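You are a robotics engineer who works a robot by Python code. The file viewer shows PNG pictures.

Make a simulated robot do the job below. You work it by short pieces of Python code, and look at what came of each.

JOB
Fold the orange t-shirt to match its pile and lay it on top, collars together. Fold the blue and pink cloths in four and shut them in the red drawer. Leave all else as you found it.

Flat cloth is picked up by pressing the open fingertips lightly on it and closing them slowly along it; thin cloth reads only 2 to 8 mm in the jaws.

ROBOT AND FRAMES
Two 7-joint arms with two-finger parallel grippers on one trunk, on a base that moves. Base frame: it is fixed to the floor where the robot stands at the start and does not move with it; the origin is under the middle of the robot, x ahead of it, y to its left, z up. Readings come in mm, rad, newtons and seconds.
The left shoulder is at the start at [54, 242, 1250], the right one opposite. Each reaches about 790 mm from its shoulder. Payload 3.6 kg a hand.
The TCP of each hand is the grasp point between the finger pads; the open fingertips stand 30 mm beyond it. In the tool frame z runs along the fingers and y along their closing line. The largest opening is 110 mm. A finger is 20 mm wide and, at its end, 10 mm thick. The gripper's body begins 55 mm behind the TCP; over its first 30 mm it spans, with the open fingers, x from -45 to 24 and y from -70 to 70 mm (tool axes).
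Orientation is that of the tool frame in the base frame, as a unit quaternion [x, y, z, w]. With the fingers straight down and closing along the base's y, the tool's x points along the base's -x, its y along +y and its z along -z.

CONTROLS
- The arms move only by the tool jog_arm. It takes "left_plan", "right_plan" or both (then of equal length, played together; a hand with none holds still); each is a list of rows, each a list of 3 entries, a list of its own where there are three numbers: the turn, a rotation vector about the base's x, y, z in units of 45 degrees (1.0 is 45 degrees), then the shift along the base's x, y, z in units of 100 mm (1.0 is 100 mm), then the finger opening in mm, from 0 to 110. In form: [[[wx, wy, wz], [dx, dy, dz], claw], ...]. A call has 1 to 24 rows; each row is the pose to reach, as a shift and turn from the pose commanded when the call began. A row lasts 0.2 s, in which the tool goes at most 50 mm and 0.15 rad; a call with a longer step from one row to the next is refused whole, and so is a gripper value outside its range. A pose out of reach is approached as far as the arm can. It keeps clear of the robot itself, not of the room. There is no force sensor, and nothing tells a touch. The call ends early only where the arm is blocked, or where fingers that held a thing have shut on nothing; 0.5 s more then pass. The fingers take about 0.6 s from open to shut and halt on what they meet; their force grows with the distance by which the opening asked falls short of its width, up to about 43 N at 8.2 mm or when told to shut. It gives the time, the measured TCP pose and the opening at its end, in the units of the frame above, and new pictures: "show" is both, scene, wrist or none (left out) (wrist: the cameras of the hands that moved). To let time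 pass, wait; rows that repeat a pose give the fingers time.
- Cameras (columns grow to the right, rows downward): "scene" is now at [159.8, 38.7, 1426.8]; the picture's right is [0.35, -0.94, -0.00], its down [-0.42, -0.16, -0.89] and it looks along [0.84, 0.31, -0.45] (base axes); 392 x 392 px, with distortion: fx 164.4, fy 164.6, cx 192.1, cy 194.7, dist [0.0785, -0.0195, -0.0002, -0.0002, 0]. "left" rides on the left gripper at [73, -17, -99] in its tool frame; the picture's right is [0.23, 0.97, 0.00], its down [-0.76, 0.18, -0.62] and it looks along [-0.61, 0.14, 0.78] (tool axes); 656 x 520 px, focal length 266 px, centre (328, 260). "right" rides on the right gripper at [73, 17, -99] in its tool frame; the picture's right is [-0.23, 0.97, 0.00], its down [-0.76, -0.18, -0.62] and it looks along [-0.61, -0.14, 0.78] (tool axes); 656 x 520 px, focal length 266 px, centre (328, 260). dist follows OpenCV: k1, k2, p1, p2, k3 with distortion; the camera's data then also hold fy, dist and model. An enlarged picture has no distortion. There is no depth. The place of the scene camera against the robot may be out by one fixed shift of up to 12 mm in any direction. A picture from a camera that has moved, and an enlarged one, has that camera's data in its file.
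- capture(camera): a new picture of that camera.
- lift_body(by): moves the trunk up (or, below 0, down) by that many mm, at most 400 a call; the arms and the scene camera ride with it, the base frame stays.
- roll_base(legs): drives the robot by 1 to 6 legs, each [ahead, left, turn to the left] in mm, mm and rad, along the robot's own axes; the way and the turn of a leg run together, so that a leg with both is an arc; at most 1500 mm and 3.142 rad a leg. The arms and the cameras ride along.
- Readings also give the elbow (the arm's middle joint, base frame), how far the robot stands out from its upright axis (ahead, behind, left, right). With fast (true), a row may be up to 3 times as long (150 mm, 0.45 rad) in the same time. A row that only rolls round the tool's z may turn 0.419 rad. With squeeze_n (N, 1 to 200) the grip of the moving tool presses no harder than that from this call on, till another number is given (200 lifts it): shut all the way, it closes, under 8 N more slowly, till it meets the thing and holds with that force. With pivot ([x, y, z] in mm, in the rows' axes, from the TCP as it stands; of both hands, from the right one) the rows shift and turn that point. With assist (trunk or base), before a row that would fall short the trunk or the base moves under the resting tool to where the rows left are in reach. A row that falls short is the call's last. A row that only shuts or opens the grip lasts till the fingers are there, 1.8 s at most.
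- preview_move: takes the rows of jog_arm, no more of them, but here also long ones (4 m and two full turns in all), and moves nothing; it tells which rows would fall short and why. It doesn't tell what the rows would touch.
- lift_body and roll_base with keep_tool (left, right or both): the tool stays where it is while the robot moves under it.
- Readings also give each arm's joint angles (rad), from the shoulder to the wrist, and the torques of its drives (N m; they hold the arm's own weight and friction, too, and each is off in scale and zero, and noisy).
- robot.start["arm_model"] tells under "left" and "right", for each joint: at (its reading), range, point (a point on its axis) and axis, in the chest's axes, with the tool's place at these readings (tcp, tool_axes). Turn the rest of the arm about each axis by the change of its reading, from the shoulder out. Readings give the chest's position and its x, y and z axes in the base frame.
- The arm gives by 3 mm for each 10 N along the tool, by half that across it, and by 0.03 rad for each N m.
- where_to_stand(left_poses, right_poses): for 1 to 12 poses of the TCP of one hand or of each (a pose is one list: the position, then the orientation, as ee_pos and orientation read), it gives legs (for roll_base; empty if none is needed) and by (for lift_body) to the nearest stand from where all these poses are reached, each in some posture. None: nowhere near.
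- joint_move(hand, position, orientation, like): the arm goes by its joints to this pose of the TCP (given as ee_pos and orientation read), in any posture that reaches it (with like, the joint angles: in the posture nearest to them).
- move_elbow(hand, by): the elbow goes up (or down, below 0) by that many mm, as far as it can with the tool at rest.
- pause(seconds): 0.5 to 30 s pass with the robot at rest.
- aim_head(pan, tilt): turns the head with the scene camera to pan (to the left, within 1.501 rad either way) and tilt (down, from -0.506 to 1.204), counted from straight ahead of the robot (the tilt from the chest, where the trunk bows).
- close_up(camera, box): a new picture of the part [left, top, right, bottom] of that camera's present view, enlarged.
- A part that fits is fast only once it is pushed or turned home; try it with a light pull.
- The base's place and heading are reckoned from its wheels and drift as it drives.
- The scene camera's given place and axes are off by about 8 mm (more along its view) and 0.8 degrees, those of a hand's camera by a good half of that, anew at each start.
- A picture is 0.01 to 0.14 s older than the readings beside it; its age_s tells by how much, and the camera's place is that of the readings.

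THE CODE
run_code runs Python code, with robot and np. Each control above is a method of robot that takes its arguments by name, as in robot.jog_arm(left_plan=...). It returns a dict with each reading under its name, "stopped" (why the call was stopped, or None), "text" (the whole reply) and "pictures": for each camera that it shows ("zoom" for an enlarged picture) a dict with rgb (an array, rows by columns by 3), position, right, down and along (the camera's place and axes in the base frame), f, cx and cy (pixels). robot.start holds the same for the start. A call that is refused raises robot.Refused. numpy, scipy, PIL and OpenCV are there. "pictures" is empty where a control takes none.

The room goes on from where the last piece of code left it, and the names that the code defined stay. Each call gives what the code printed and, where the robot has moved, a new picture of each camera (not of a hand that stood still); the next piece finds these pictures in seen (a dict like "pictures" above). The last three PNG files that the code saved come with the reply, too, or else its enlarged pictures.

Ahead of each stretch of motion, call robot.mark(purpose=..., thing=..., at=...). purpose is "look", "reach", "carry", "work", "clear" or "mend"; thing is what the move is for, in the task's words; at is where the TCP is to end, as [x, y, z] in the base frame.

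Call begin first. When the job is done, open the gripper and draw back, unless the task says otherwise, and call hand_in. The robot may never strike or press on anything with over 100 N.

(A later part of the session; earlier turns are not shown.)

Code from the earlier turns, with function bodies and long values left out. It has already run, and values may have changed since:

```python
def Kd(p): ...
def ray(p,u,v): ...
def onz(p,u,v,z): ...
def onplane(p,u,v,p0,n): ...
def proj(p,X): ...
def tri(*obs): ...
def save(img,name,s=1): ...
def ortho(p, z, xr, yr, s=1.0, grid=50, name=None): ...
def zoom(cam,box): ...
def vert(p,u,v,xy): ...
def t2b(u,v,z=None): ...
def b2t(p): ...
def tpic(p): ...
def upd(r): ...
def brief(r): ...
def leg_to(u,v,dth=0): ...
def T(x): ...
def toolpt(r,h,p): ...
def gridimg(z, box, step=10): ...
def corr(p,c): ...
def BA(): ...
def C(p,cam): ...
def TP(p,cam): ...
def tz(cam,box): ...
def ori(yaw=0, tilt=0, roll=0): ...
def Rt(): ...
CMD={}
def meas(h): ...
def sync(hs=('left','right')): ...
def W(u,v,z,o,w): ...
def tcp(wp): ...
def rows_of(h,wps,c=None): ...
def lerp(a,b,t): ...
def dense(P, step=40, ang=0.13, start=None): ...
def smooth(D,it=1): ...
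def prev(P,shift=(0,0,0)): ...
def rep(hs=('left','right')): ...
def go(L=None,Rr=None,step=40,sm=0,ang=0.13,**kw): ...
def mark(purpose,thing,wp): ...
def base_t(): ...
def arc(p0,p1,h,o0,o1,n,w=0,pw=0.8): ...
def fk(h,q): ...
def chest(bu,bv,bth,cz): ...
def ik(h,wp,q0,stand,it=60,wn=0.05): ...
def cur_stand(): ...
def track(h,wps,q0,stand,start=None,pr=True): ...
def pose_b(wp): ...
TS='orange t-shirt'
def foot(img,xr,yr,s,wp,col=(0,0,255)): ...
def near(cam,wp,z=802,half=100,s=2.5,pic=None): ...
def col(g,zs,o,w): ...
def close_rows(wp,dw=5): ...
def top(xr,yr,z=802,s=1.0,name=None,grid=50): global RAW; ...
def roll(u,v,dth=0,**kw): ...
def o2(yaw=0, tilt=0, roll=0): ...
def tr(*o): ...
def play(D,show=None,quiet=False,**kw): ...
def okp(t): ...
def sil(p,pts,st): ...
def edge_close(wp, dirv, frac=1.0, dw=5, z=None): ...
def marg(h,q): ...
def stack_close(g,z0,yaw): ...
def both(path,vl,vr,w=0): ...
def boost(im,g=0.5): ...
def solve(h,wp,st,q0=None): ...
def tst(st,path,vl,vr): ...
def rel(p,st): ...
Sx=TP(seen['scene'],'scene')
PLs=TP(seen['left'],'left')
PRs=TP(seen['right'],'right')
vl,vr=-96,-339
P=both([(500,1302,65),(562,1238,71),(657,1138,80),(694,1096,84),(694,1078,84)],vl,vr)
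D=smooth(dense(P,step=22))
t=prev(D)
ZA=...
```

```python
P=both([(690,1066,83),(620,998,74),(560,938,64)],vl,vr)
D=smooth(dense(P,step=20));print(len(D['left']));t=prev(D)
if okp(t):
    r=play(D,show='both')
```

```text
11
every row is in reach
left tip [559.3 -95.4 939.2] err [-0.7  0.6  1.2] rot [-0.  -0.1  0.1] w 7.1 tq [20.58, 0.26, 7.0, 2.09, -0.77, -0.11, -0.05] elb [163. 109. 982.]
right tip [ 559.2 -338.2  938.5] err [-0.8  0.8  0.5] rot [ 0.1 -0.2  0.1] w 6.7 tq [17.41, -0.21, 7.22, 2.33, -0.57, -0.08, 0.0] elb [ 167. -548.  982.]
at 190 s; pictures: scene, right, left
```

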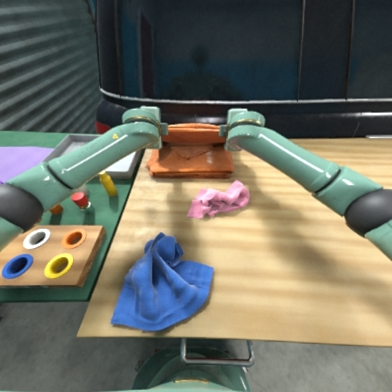

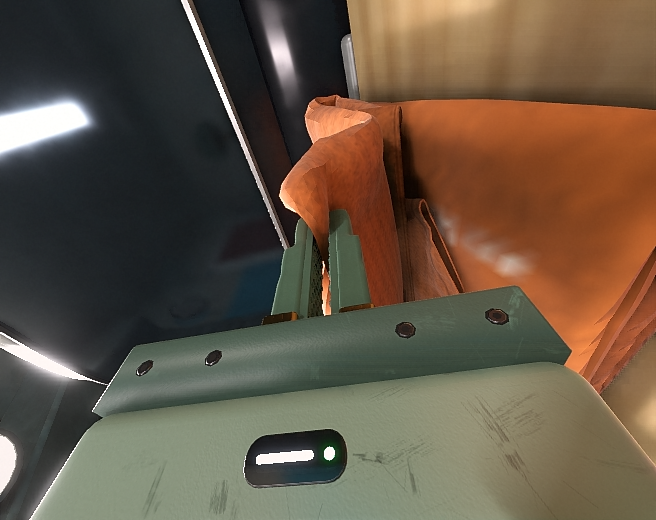

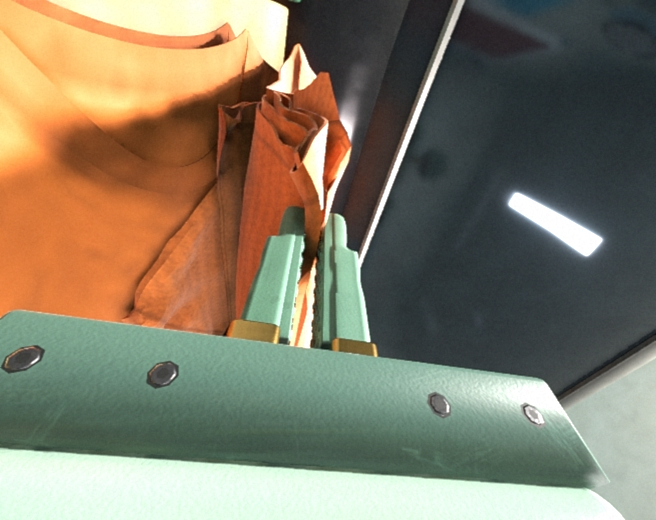

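```python
P=both([(525,903,59),(500,876,55),(488,860,53)],vl,vr)
D=smooth(dense(P,step=18));print(len(D['left']));t=prev(D)
if okp(t):
    r=play(D,show='both')
    ZA=tz('scene',[130,105,260,235]);save(ZA['rgb'],'a.png',2.4)
    ortho(ZA,858,(380,780),(-450,30),s=1.8,grid=50,name='b.png')
```

```text
7
every row is in reach
left tip [487.2 -96.  860.9] err [-0.8 -0.   0.9] rot [ 0.   0.1 -0. ] w 7.1 tq [17.82, 0.39, 6.42, 1.79, -0.76, -0.02, -0.06] elb [138. 131. 947.]
right tip [ 486.9 -339.1  860.5] err [-1.1 -0.1  0.5] rot [ 0.2  0.1 -0.1] w 6.7 tq [15.54, 0.36, 7.44, 2.39, -0.46, -0.1, -0.08] elb [ 142. -570.  947.]
at 192 s; pictures: scene, right, left, a.png, b.png
```

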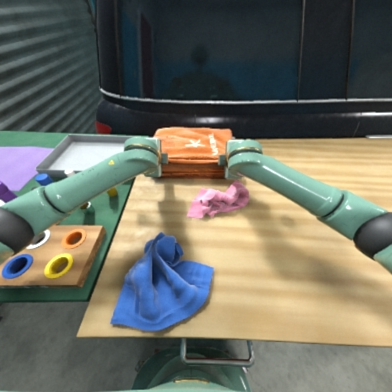

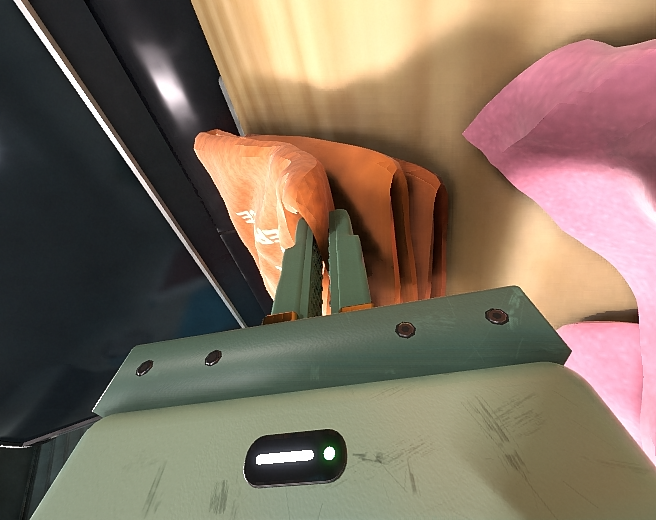

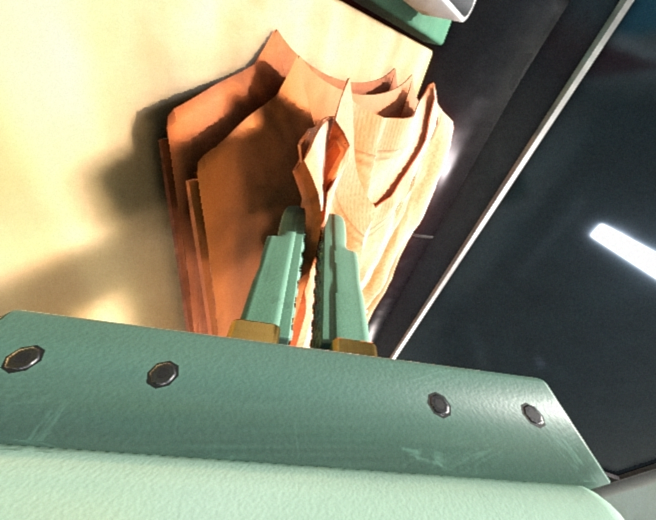

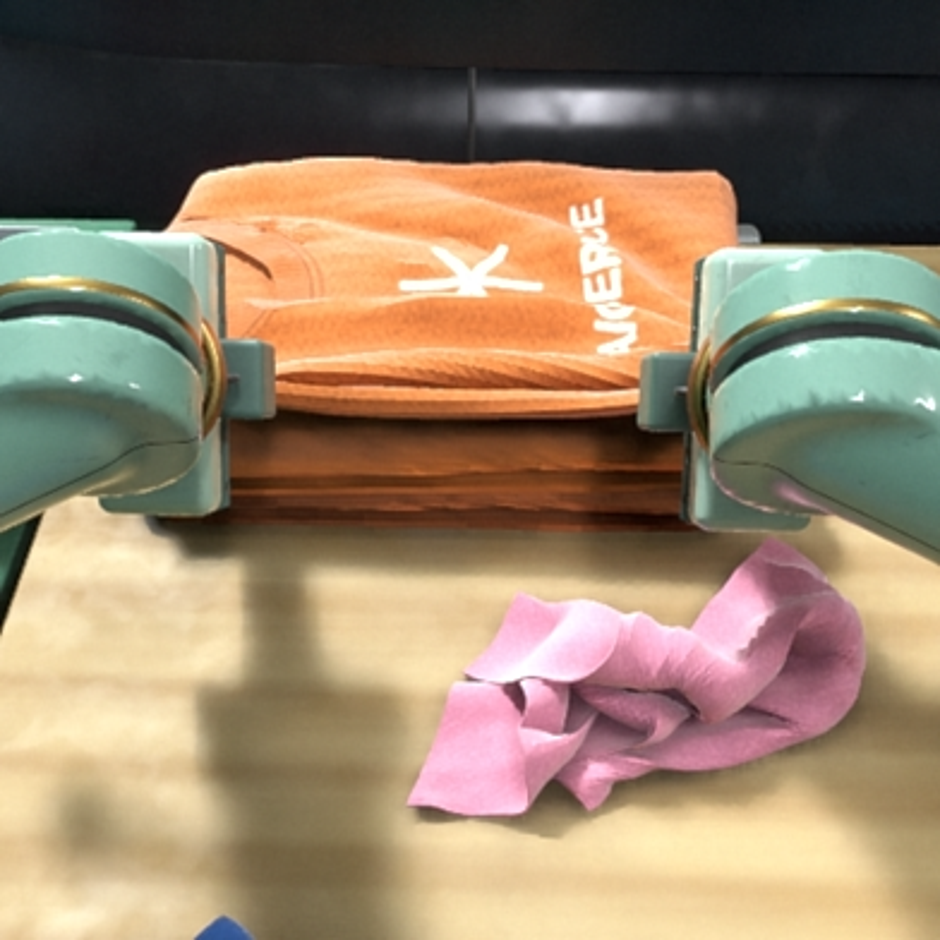

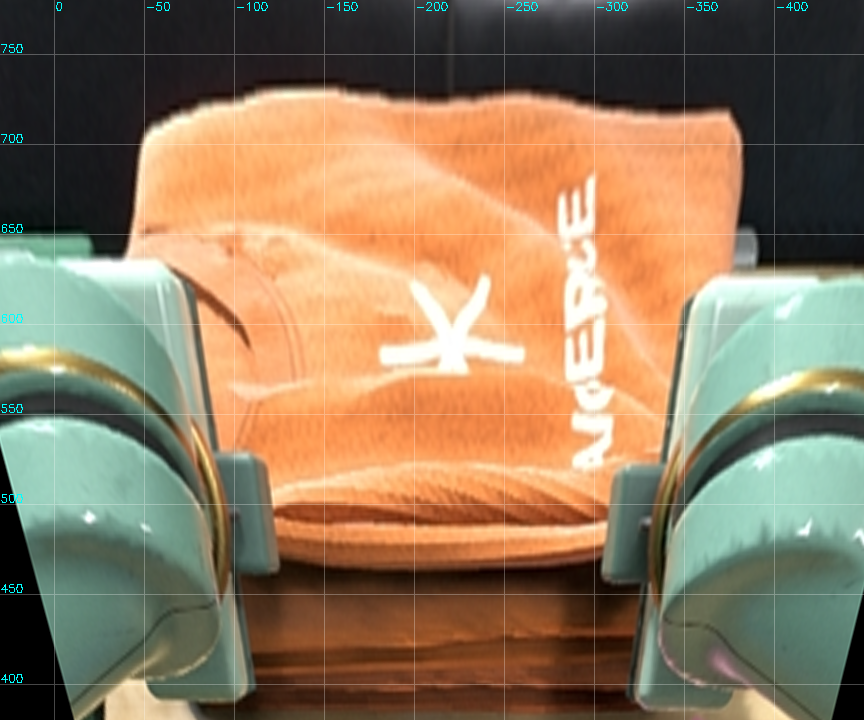

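```python
def two(path):
    return {'left':[W(u,vl+s,z,o2(-90,t),w) for u,z,t,w,s in path],'right':[W(u,vr-s,z,o2(90,t),w) for u,z,t,w,s in path]}
D=two([(482,857,54,0,1),(476,854,55,0,2),(475,853,55,0,2),(475,853,55,0,2),(473,857,55,22,2),(464,857,55,24,2),(450,857,54,24,2),(435,858,52,24,2),(420,864,48,26,2),(402,885,42,30,2),(385,915,35,34,2),(365,945,28,38,2)])
t=prev(D)
if okp(t):
    mark('clear',TS,D['left'][-1]);r=play(D,show='both')
    ZA=tz('scene',[130,105,260,235]);save(ZA['rgb'],'a.png',2.4)
```

```text
every row is in reach
left tip [364.5 -93.7 945.8] err [-0.5  0.3  0.8] rot [-0.  -0.4 -0.4] w 37.7 tq [17.86, -0.35, 6.79, 0.28, -0.44, -0.29, -0.07] elb [ 159.  144. 1008.]
right tip [ 363.7 -340.7  945.1] err [-1.3  0.3  0.1] rot [ 0.1  0.1 -0. ] w 37.5 tq [14.64, 0.11, 6.62, 1.75, -0.27, -0.31, 0.07] elb [ 165. -581. 1008.]
at 199 s; pictures: scene, right, left, a.png
```

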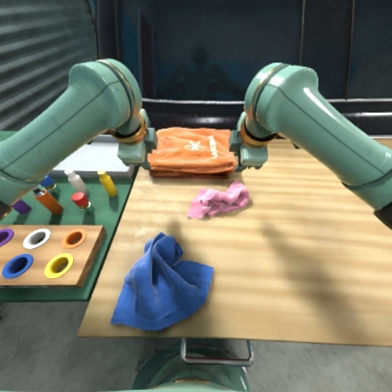

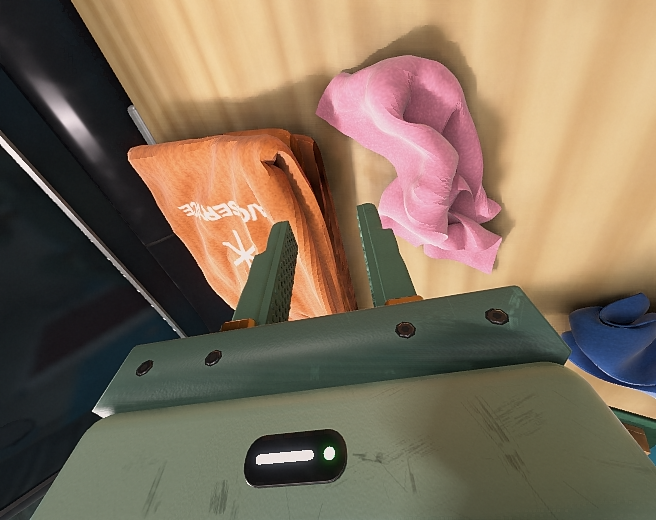

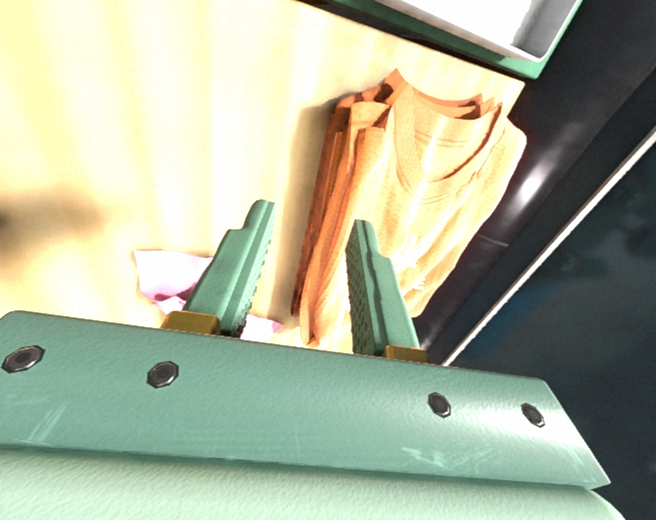

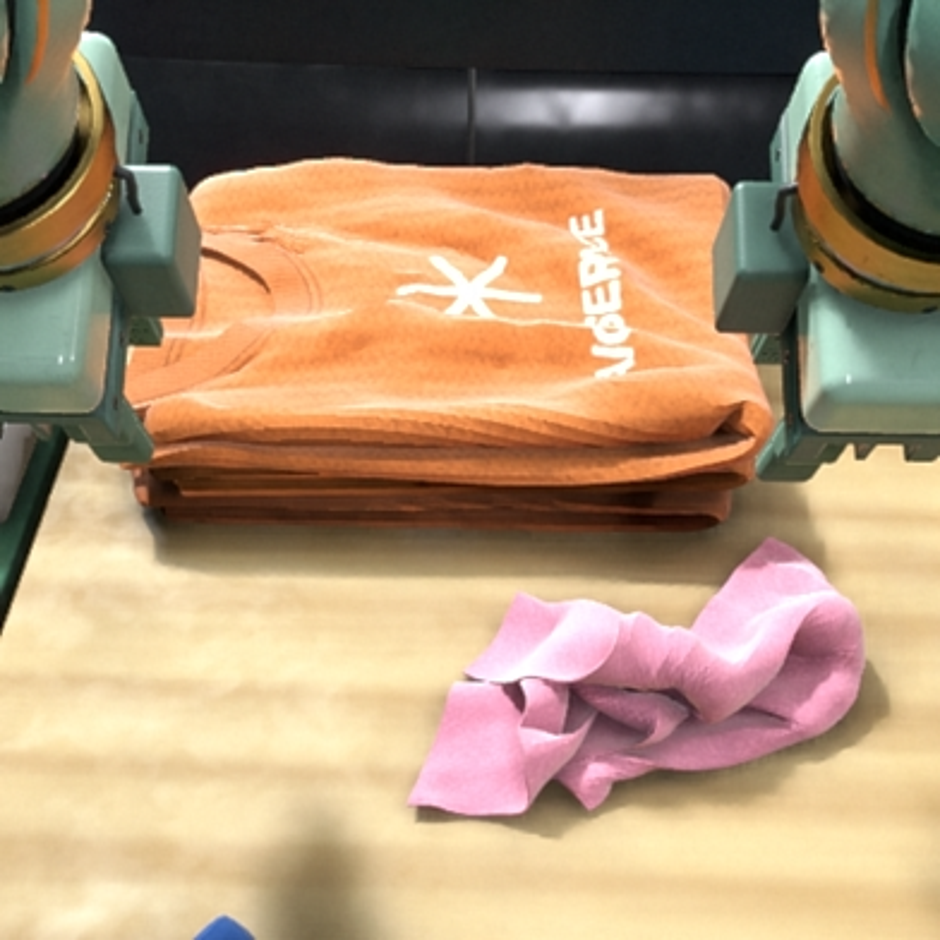

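```python
Sx=TP(seen['scene'],'scene');PLs=TP(seen['left'],'left');PRs=TP(seen['right'],'right')
print('far right corner');tr((ZA,724/2.4,180/2.4),(PRs,129,152))
print('star');tr((ZA,468/2.4,295/2.4),(PRs,243,252))
print('far left');tr((ZA,205/2.4,180/2.4),(PLs,524,136))
ZP=tz('scene',[180,165,260,245]);ZBl=tz('scene',[105,222,225,342])
save(ZP['rgb'],'a.png',2.4);save(ZBl['rgb'],'b.png',2.4)
ZPr=tz('right',[280,45,580,283]);save(ZPr['rgb'],'c.png',1.5)
```

```text
far right corner
[ 700.9 -377.3  861.3] [0.7, 0.7]
star
[ 588.7 -219.6  851.7] [2.9, 2.9]
far left
[699.5 -54.1 853.7] [3.2, 3.2]
at 199 s; pictures: a.png, b.png, c.png
```

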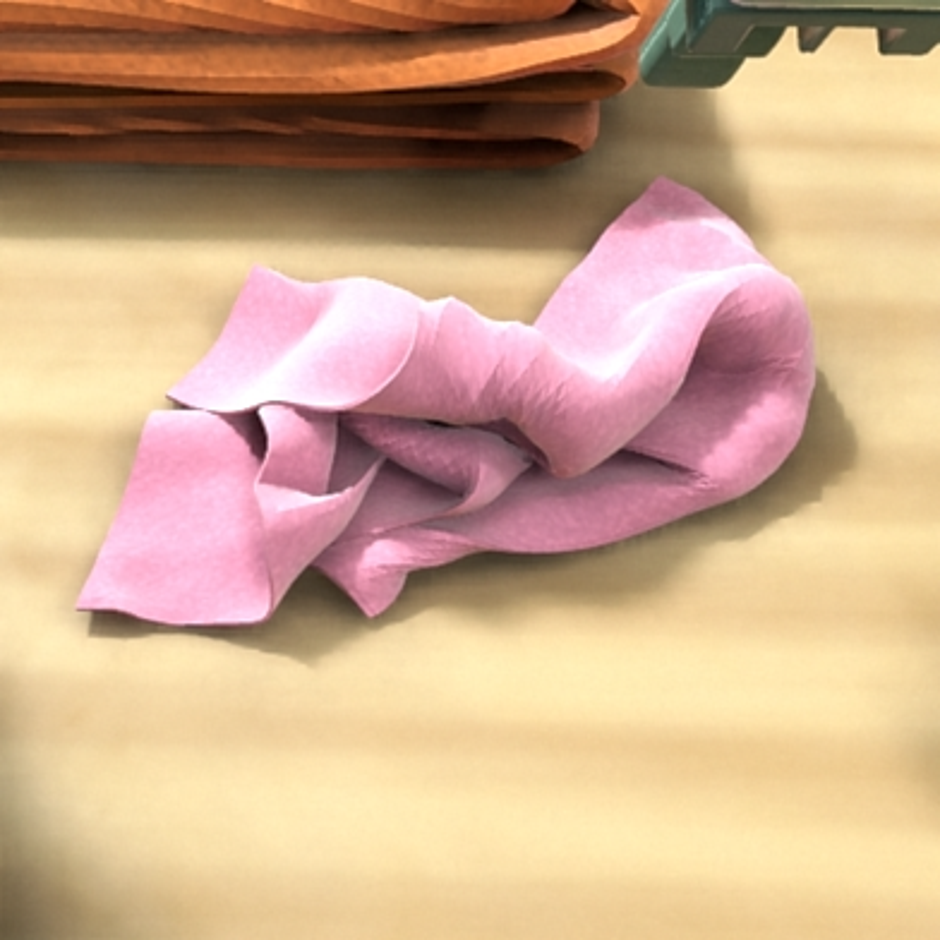

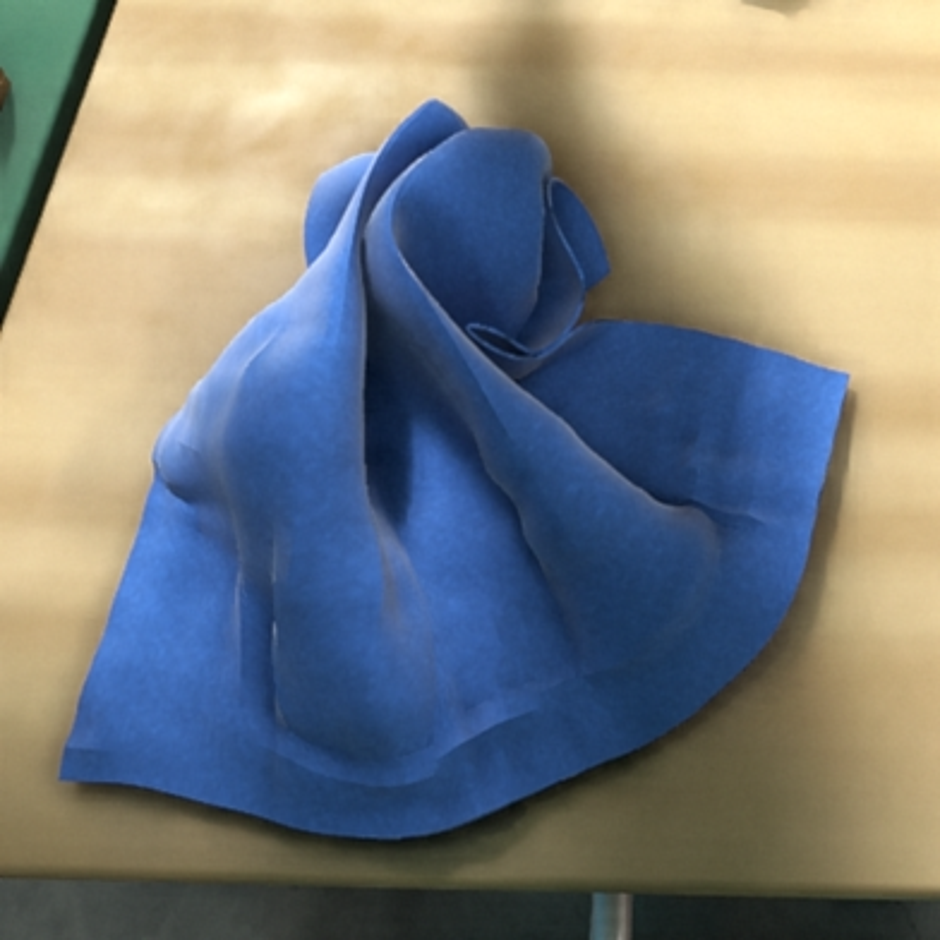

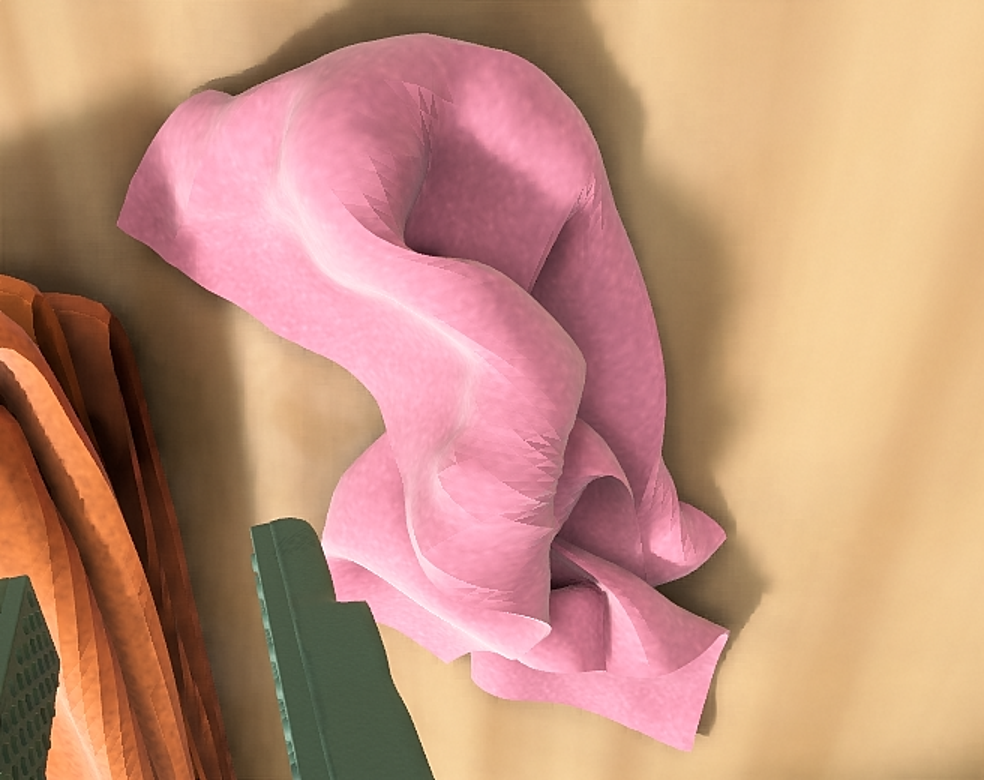

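```python
BC='blue cloth'
pts=[(60,780),(150,790),(270,822),(380,838),(500,812),(640,745),(760,650),(812,540),(848,375)]
E=np.array([onz(ZBl,u/2.4,v/2.4,803) for u,v in pts]);print(E.round(),np.linalg.norm(np.diff(E,axis=0),axis=1).sum())
print(onz(ZBl,100/2.4,640/2.4,803),onz(ZBl,740/2.4,338/2.4,803))
gL=(26,-75);gR=(112,-260)
oL=o2(-95,0);oR=o2(165,0)
mark('reach',BC,W(*gL,800,oL,36))
r=roll(-335,-205,0)
L=[W(110,-75,925,o2(-92,8),36),W(*gL,880,oL,36),W(*gL,842,oL,36)]
Rr=[W(170,-290,925,o2(130,8),36),W(*gR,880,oR,36),W(*gR,842,oR,36)]
D=smooth(dense({'left':L,'right':Rr},step=35));print(len(D['left']))
t=prev({'left':D['left']+[W(*gL,797,oL,36)],'right':D['right']+[W(*gR,797,oR,36)]})
if okp(t):
    r=play(D,show='both')
    save(np.hstack([near('left',CMD['left'],802,half=80,s=3.2,pic=r['pictures']['left']),near('right',CMD['right'],802,half=80,s=3.2,pic=r['pictures']['right'])]),'a.png')
```

```text
[[  18.  -59.  803.]
 [  17.  -83.  803.]
 [  11. -116.  803.]
 [   8. -145.  803.]
 [  14. -175.  803.]
 [  29. -210.  803.]
 [  51. -243.  803.]
 [  79. -258.  803.]
 [ 125. -272.  803.]] 274.9476481376805
[ 49.76462303 -59.41555894 803.        ] [ 135.78736459 -237.92859407  803.        ]
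base (array([-337.4, -203.8]), -0.0) None
14
every row is in reach
left tip [ 26.2 -75.  841.3] err [ 0.2  0.  -0.7] rot [-0.1  0.3 -0. ] w 37.7 tq [13.75, 0.93, 6.28, 0.2, -0.15, 0.0, -0.06] elb [ 10. 206. 997.]
right tip [ 112.3 -259.6  841. ] err [ 0.3  0.4 -1. ] rot [0.  0.1 0.1] w 37.5 tq [13.95, -1.36, 7.12, 2.07, 0.01, 0.0, -0.04] elb [  45. -529.  981.]
at 204 s; pictures: scene, right, left, a.png
```

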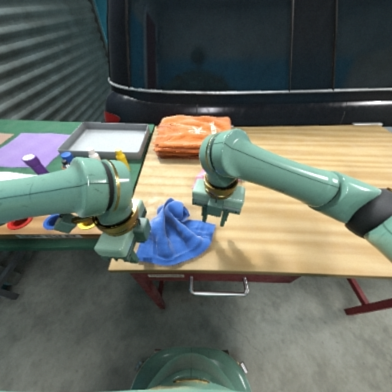

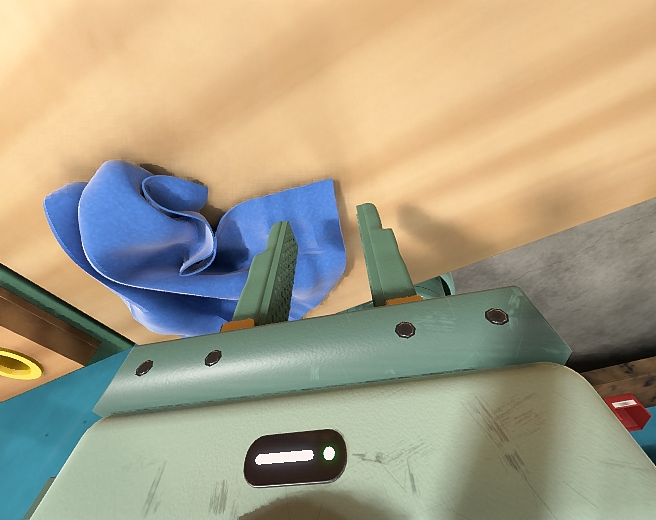

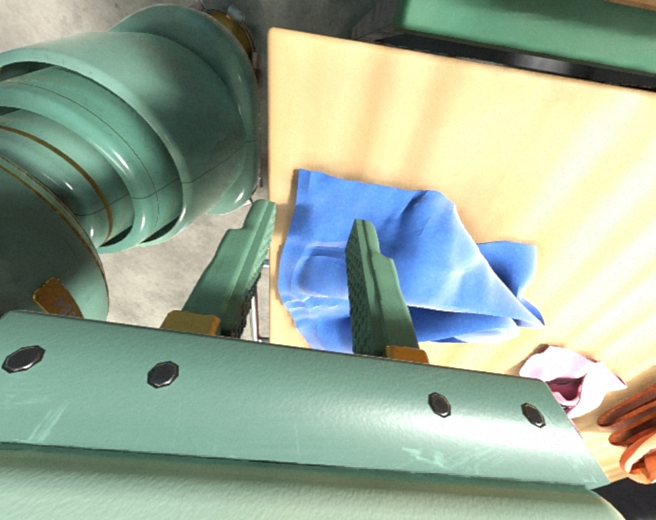

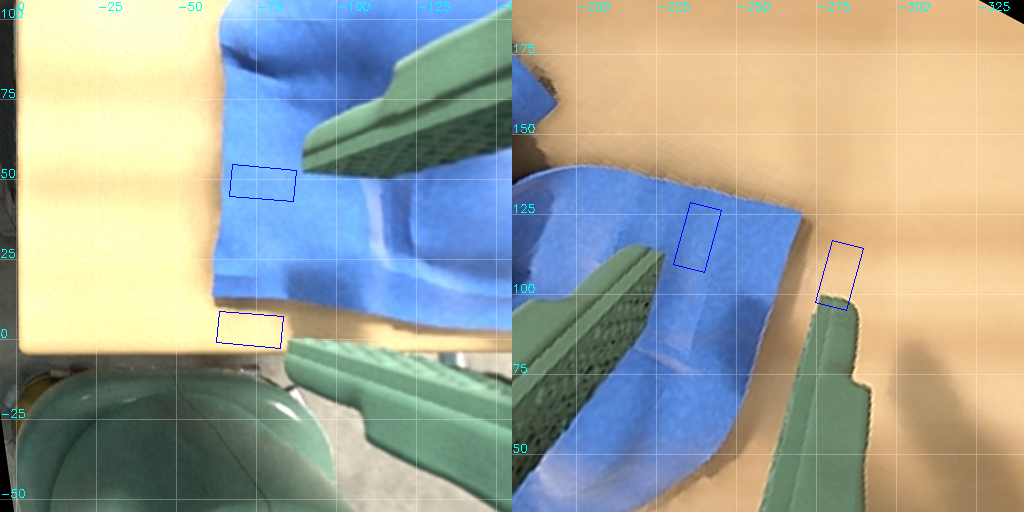

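```python
gL=(21,-78);gR=(108.5,-256.3)
oL=o2(-95,2);oR=o2(165,0,2)
r=play({'left':col(gL,[820,808,801,797.5],oL,32),'right':col(gR,[820,809,803,799],oR,32)},show='wrist')
def zz(name='a.png'):
    save(np.hstack([zoom('left',[200,120,440,310])['rgb'],zoom('right',[210,120,450,310])['rgb']]),name)
zz()
```

```text
left tip [ 21.2 -78.1 800.3] err [ 0.2 -0.1  2.8] rot [-0.1  0.1 -0. ] w 32.0 tq [9.84, 0.79, 4.2, 0.19, 0.01, 0.24, -0.12] elb [ -9. 205. 957.]
right tip [ 108.5 -256.1  802. ] err [0.  0.2 3. ] rot [ 0.3 -0.   0.2] w 31.7 tq [10.12, -0.74, 4.06, 1.13, 0.12, 0.1, 0.05] elb [  24. -529.  940.]
at 205 s; pictures: scene, right, left, a.png
```

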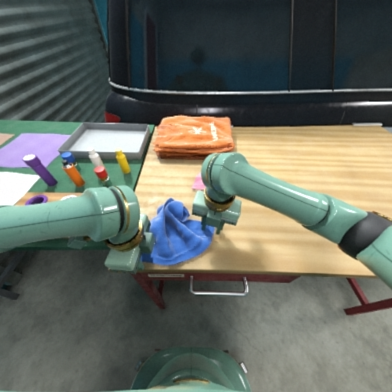

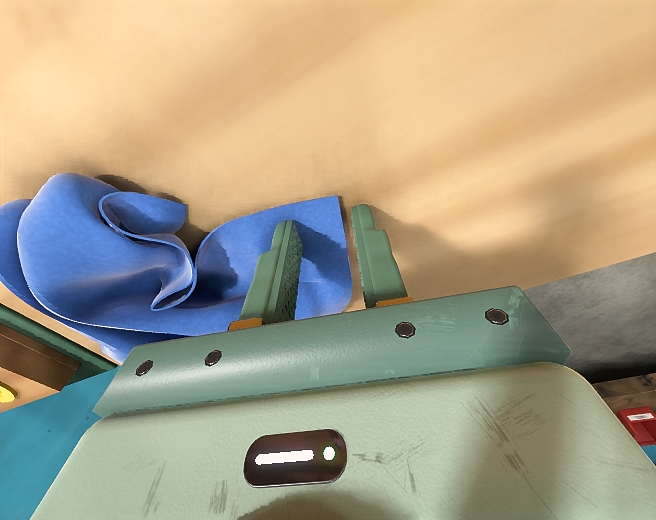

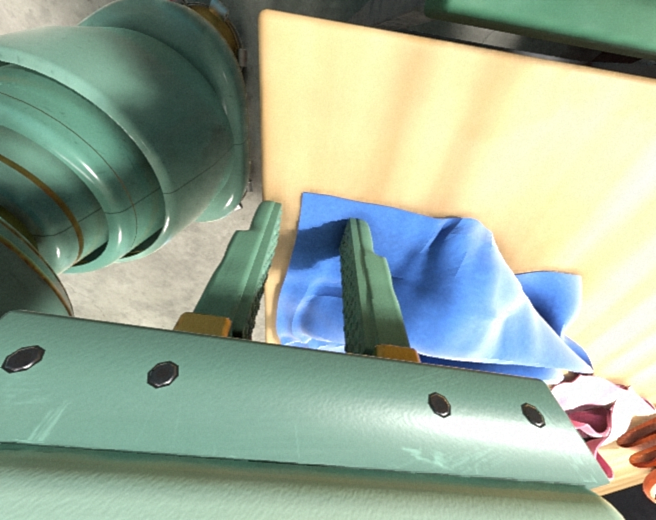

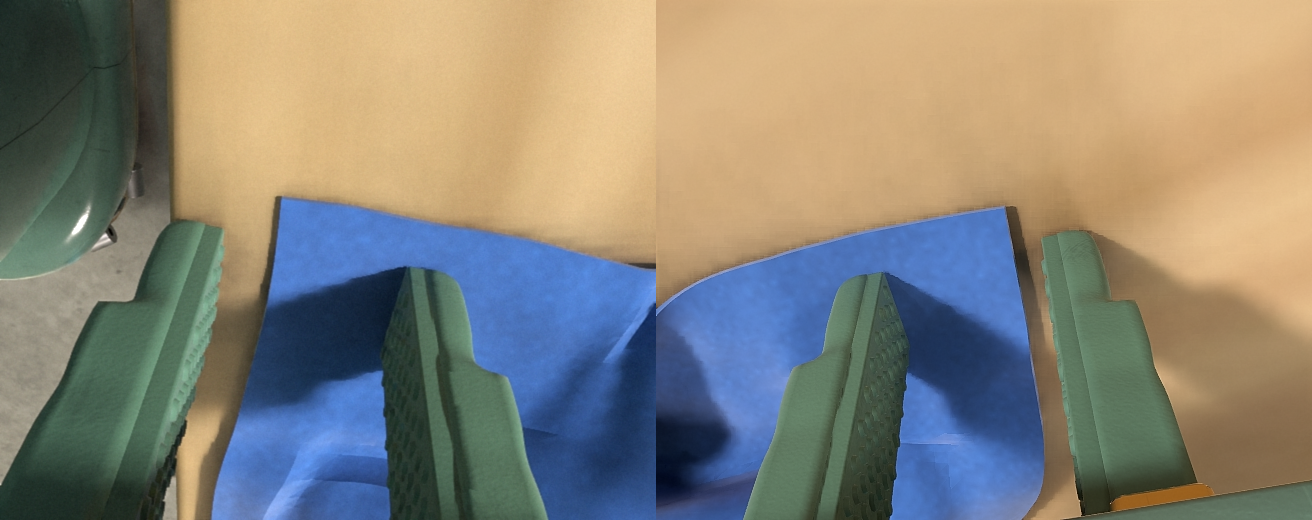

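```python
nL=[np.cos(np.radians(-5)),np.sin(np.radians(-5)),0];nR=[0.26,0.966,0]
r=play({'left':edge_close(W(*gL,798,oL,32),nL,0.95,dw=4),'right':edge_close(W(*gR,799.6,oR,32),nR,0.95,dw=4)},show='wrist');zz()
```

```text
left tip [ 33.1 -79.8 800.7] err [-1.2 -0.6  2.7] rot [-0.3 -0.  -0.2] w 2.8 tq [10.23, 1.15, 4.17, -0.84, -0.53, -0.16, -0.1] elb [ -6. 202. 957.]
right tip [ 111.9 -244.5  802.3] err [-0.1 -1.1  2.7] rot [0.2 0.1 0.1] w 2.1 tq [10.04, -1.59, 4.52, 1.23, 0.0, 0.19, 0.05] elb [  26. -516.  939.]
at 206 s; pictures: scene, right, left, a.png
```

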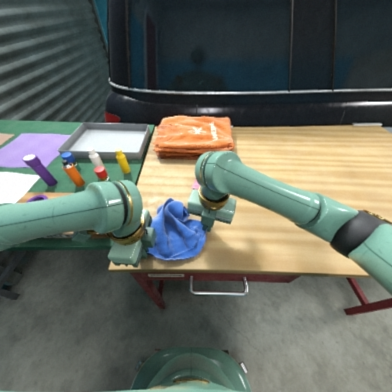

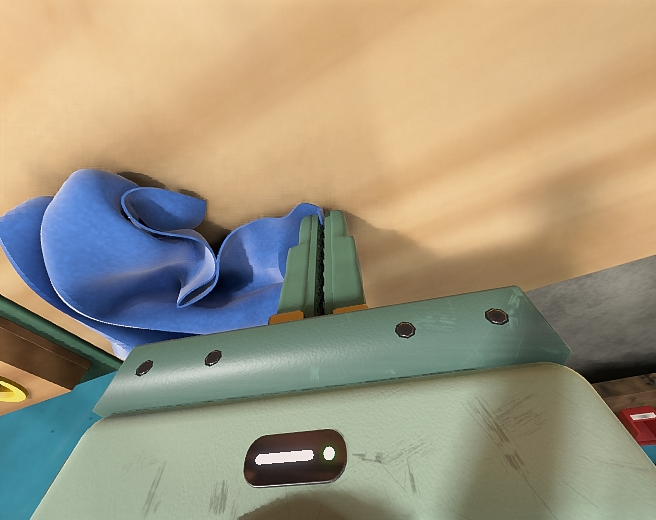

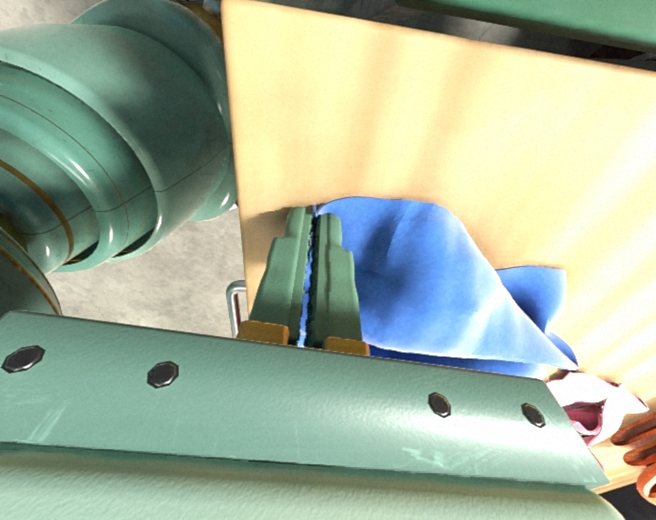

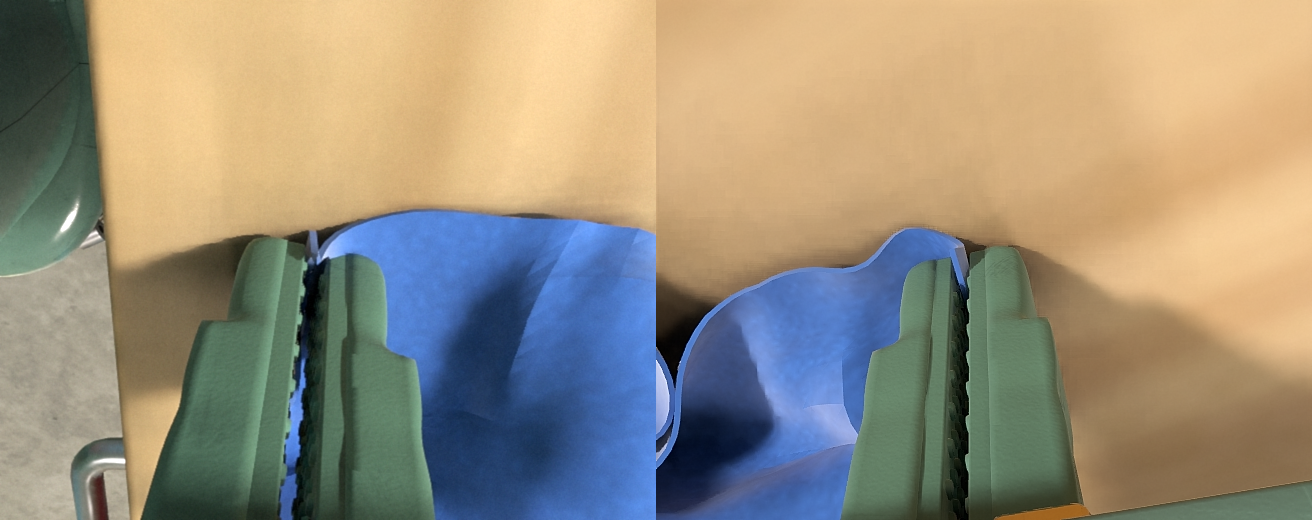

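```python
L=[W(40,-80,850,o2(-93,2),0),W(58,-82,980,o2(-90,8),0),W(70,-85,1120,o2(-90,18),0)]
Rr=[W(105,-255,850,o2(150,2),0),W(80,-300,980,o2(112,8),0),W(70,-323,1120,o2(90,18),0)]
D=smooth(dense({'left':L,'right':Rr},step=30));print(len(D['left']));t=prev(D)
if okp(t):
    mark('work',BC,L[-1]);r=play(D,show='both')
```

```text
14
every row is in reach
left tip [  69.9  -85.7 1119.4] err [-0.1 -0.7 -0.6] rot [ 0.   0.1 -0.2] w 2.5 tq [12.25, -1.24, 5.9, -4.47, -0.51, -0.33, 0.0] elb [  -3.  190. 1243.]
right tip [  70.6 -324.1 1119.1] err [ 0.6 -1.1 -0.9] rot [ 0.  -0.   0.3] w 2.1 tq [10.23, -0.65, 5.43, -3.97, -0.26, -0.3, 0.02] elb [ -11. -602. 1251.]
at 210 s; pictures: scene, right, left
```

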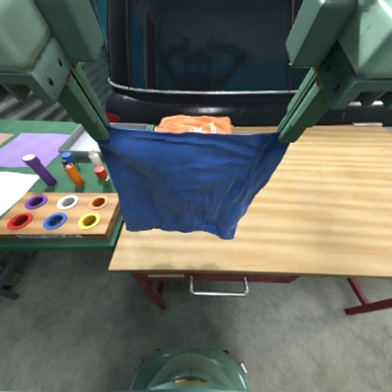

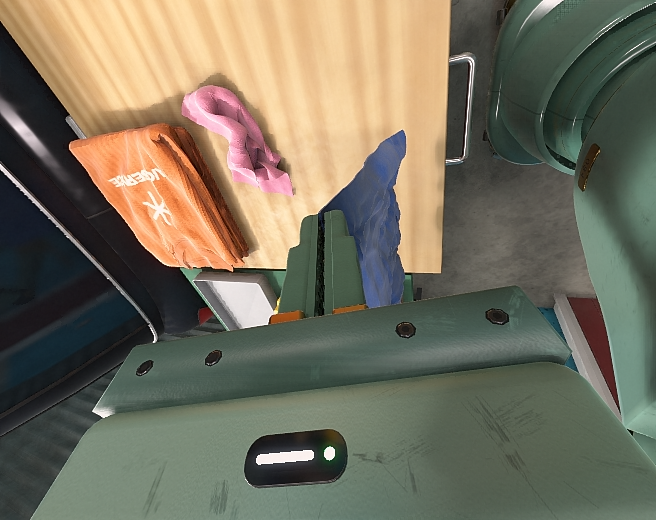

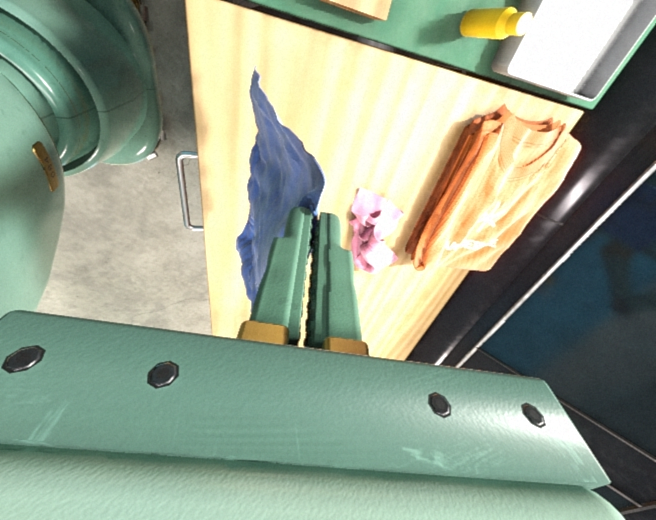

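```python
Sx=TP(seen['scene'],'scene');PLs=TP(seen['left'],'left');PRs=TP(seen['right'],'right')
ZA=tz('scene',[95,100,295,300]);save(ZA['rgb'],'a.png',2.4)
tr((Sx,127,230),(PLs,255,69));tr((Sx,233,238.5),(PRs,403,130));
```

```text
[ 62.8 -49.1 877.7] [0.8, 0.8]
[  54.5 -302.5  856.3] [0.6, 0.6]
at 212 s; pictures: a.png
```

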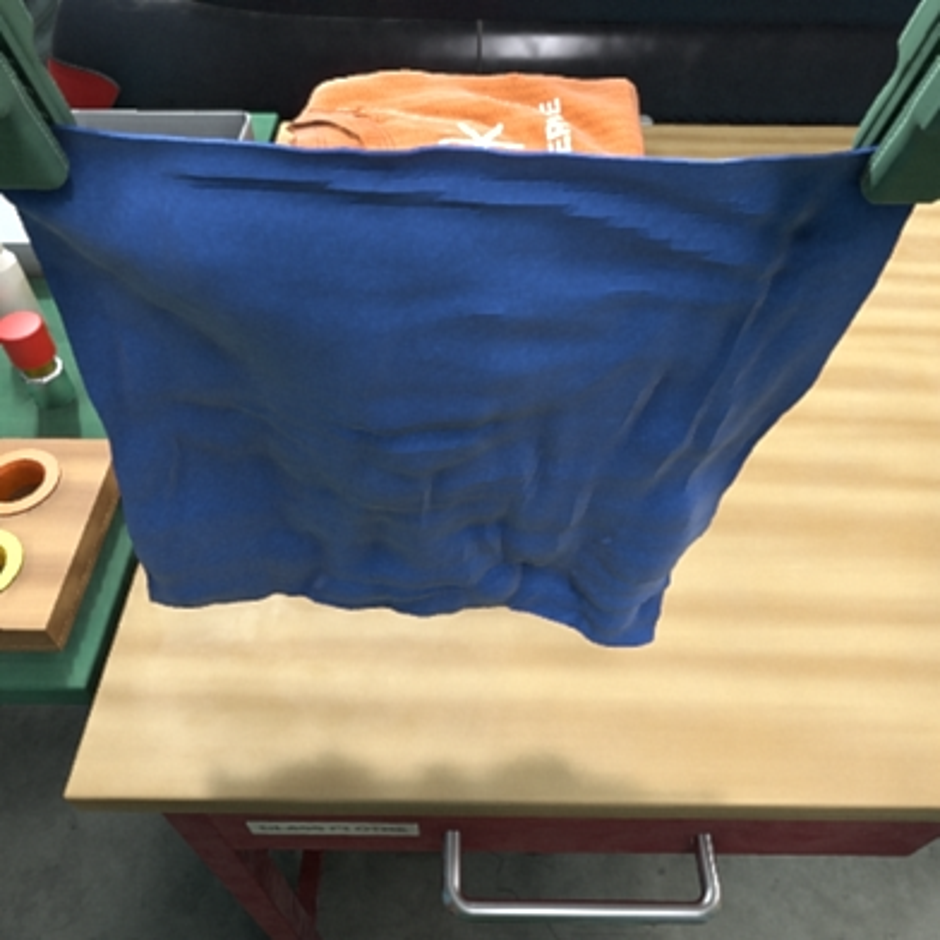

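```python
Za_=tz('scene',[80,105,140,165]);Zb_=tz('scene',[250,105,310,165]);save(np.hstack([Za_['rgb'],Zb_['rgb']]),'a.png',1.7)
save(np.hstack([boost(zoom('left',[260,170,380,265])['rgb'],0.7),boost(zoom('right',[265,170,385,265])['rgb'],0.7)]),'b.png')
# top edge and side edges on the hanging plane
pl=lambda u,v:onplane(ZA,u/2.4,v/2.4,[68,0,0],np.array([1.,0,0])).round()
print([pl(*p) for p in ((62,127),(170,141),(430,150),(700,160),(872,149))])
print([pl(*p) for p in ((20,205),(60,310),(110,450),(150,600))],[pl(*p) for p in ((915,205),(815,380),(720,510),(655,640))])
```

```text
[array([  68.,  -97., 1127.]), array([  68., -125., 1123.]), array([  68., -195., 1121.]), array([  68., -269., 1119.]), array([  68., -314., 1123.])]
[array([  68.,  -76., 1103.]), array([  68.,  -73., 1065.]), array([ 68., -67., 995.]), array([ 68., -49., 881.])] [array([  68., -333., 1106.]), array([  68., -328., 1037.]), array([  68., -314.,  961.]), array([  68., -308.,  846.])]
at 212 s; pictures: a.png, b.png
```

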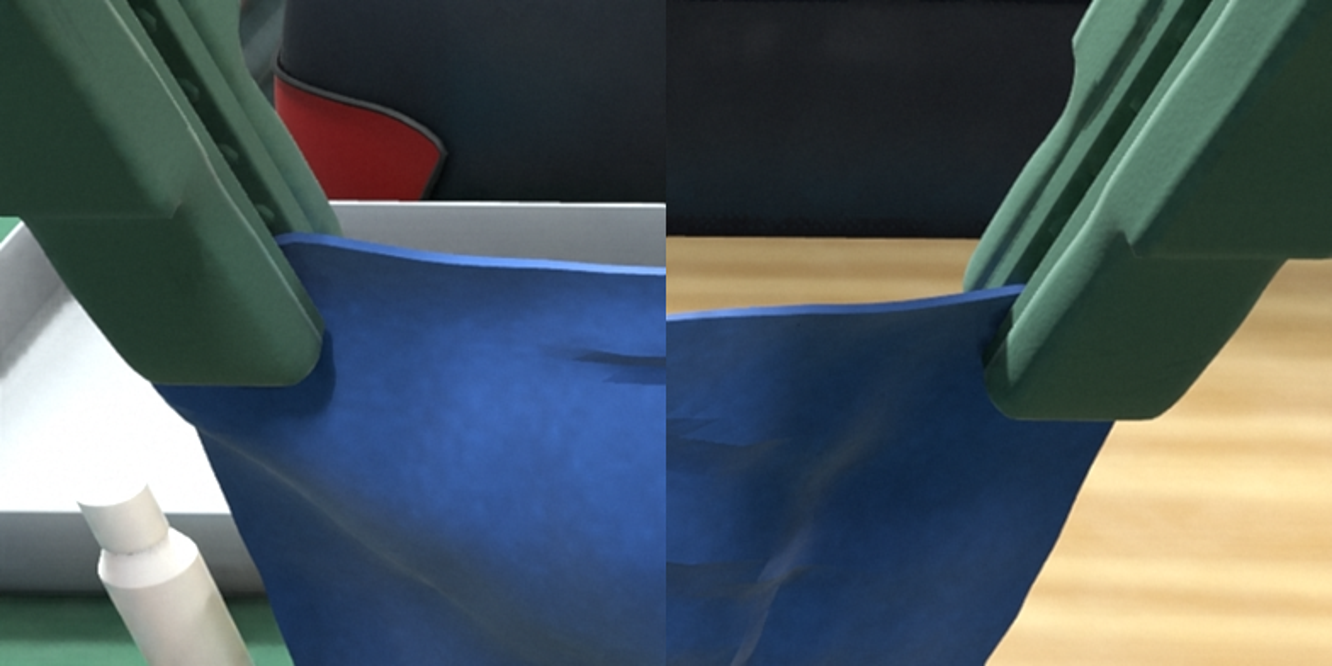

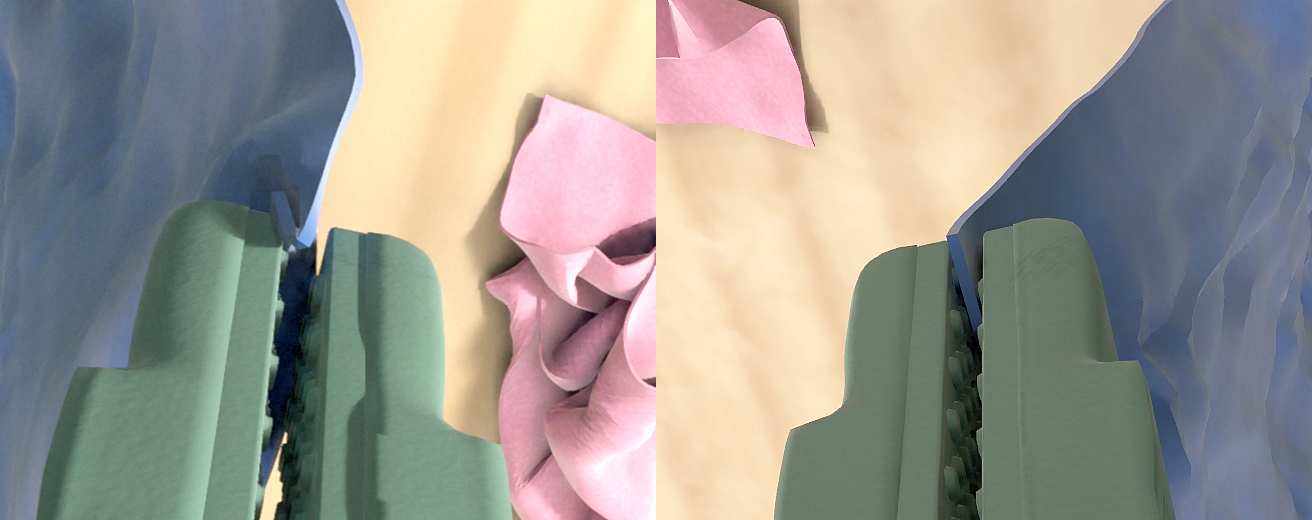

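```python
def pair(path,vl,vr,dzl=0,w=0):
    return {'left':[W(u,vl,z+dzl,o2(-90,t),w) for u,z,t in path],'right':[W(u,vr,z,o2(90,t),w) for u,z,t in path]}
P=pair([(84,1080,12),(92,1060,8),(165,995,0),(228,935,-5)],-84,-326,-20)
D=smooth(dense(P,step=20));print(len(D['left']));t=prev(D)
if okp(t):
    mark('work',BC,W(90,-84,808,o2(-90,25),0));r=play(D,show='both')
    top((0,350),(-420,20),z=801,s=2.0,name='a.png',grid=25);
```

```text
17
every row is in reach
left tip [227.6 -85.3 913.2] err [-0.4 -1.3 -1.8] rot [-0.2  0.4  0.1] w 2.5 tq [18.92, 1.45, 6.24, -0.61, -0.49, -0.62, -0.08] elb [  65.  132. 1074.]
right tip [ 228.1 -325.6  932.9] err [ 0.1  0.4 -2.1] rot [ 0.3  0.4 -0. ] w 2.1 tq [16.86, 1.23, 7.42, -0.76, -0.17, -0.76, 0.0] elb [  63. -544. 1103.]
at 216 s; pictures: scene, right, left, a.png
```

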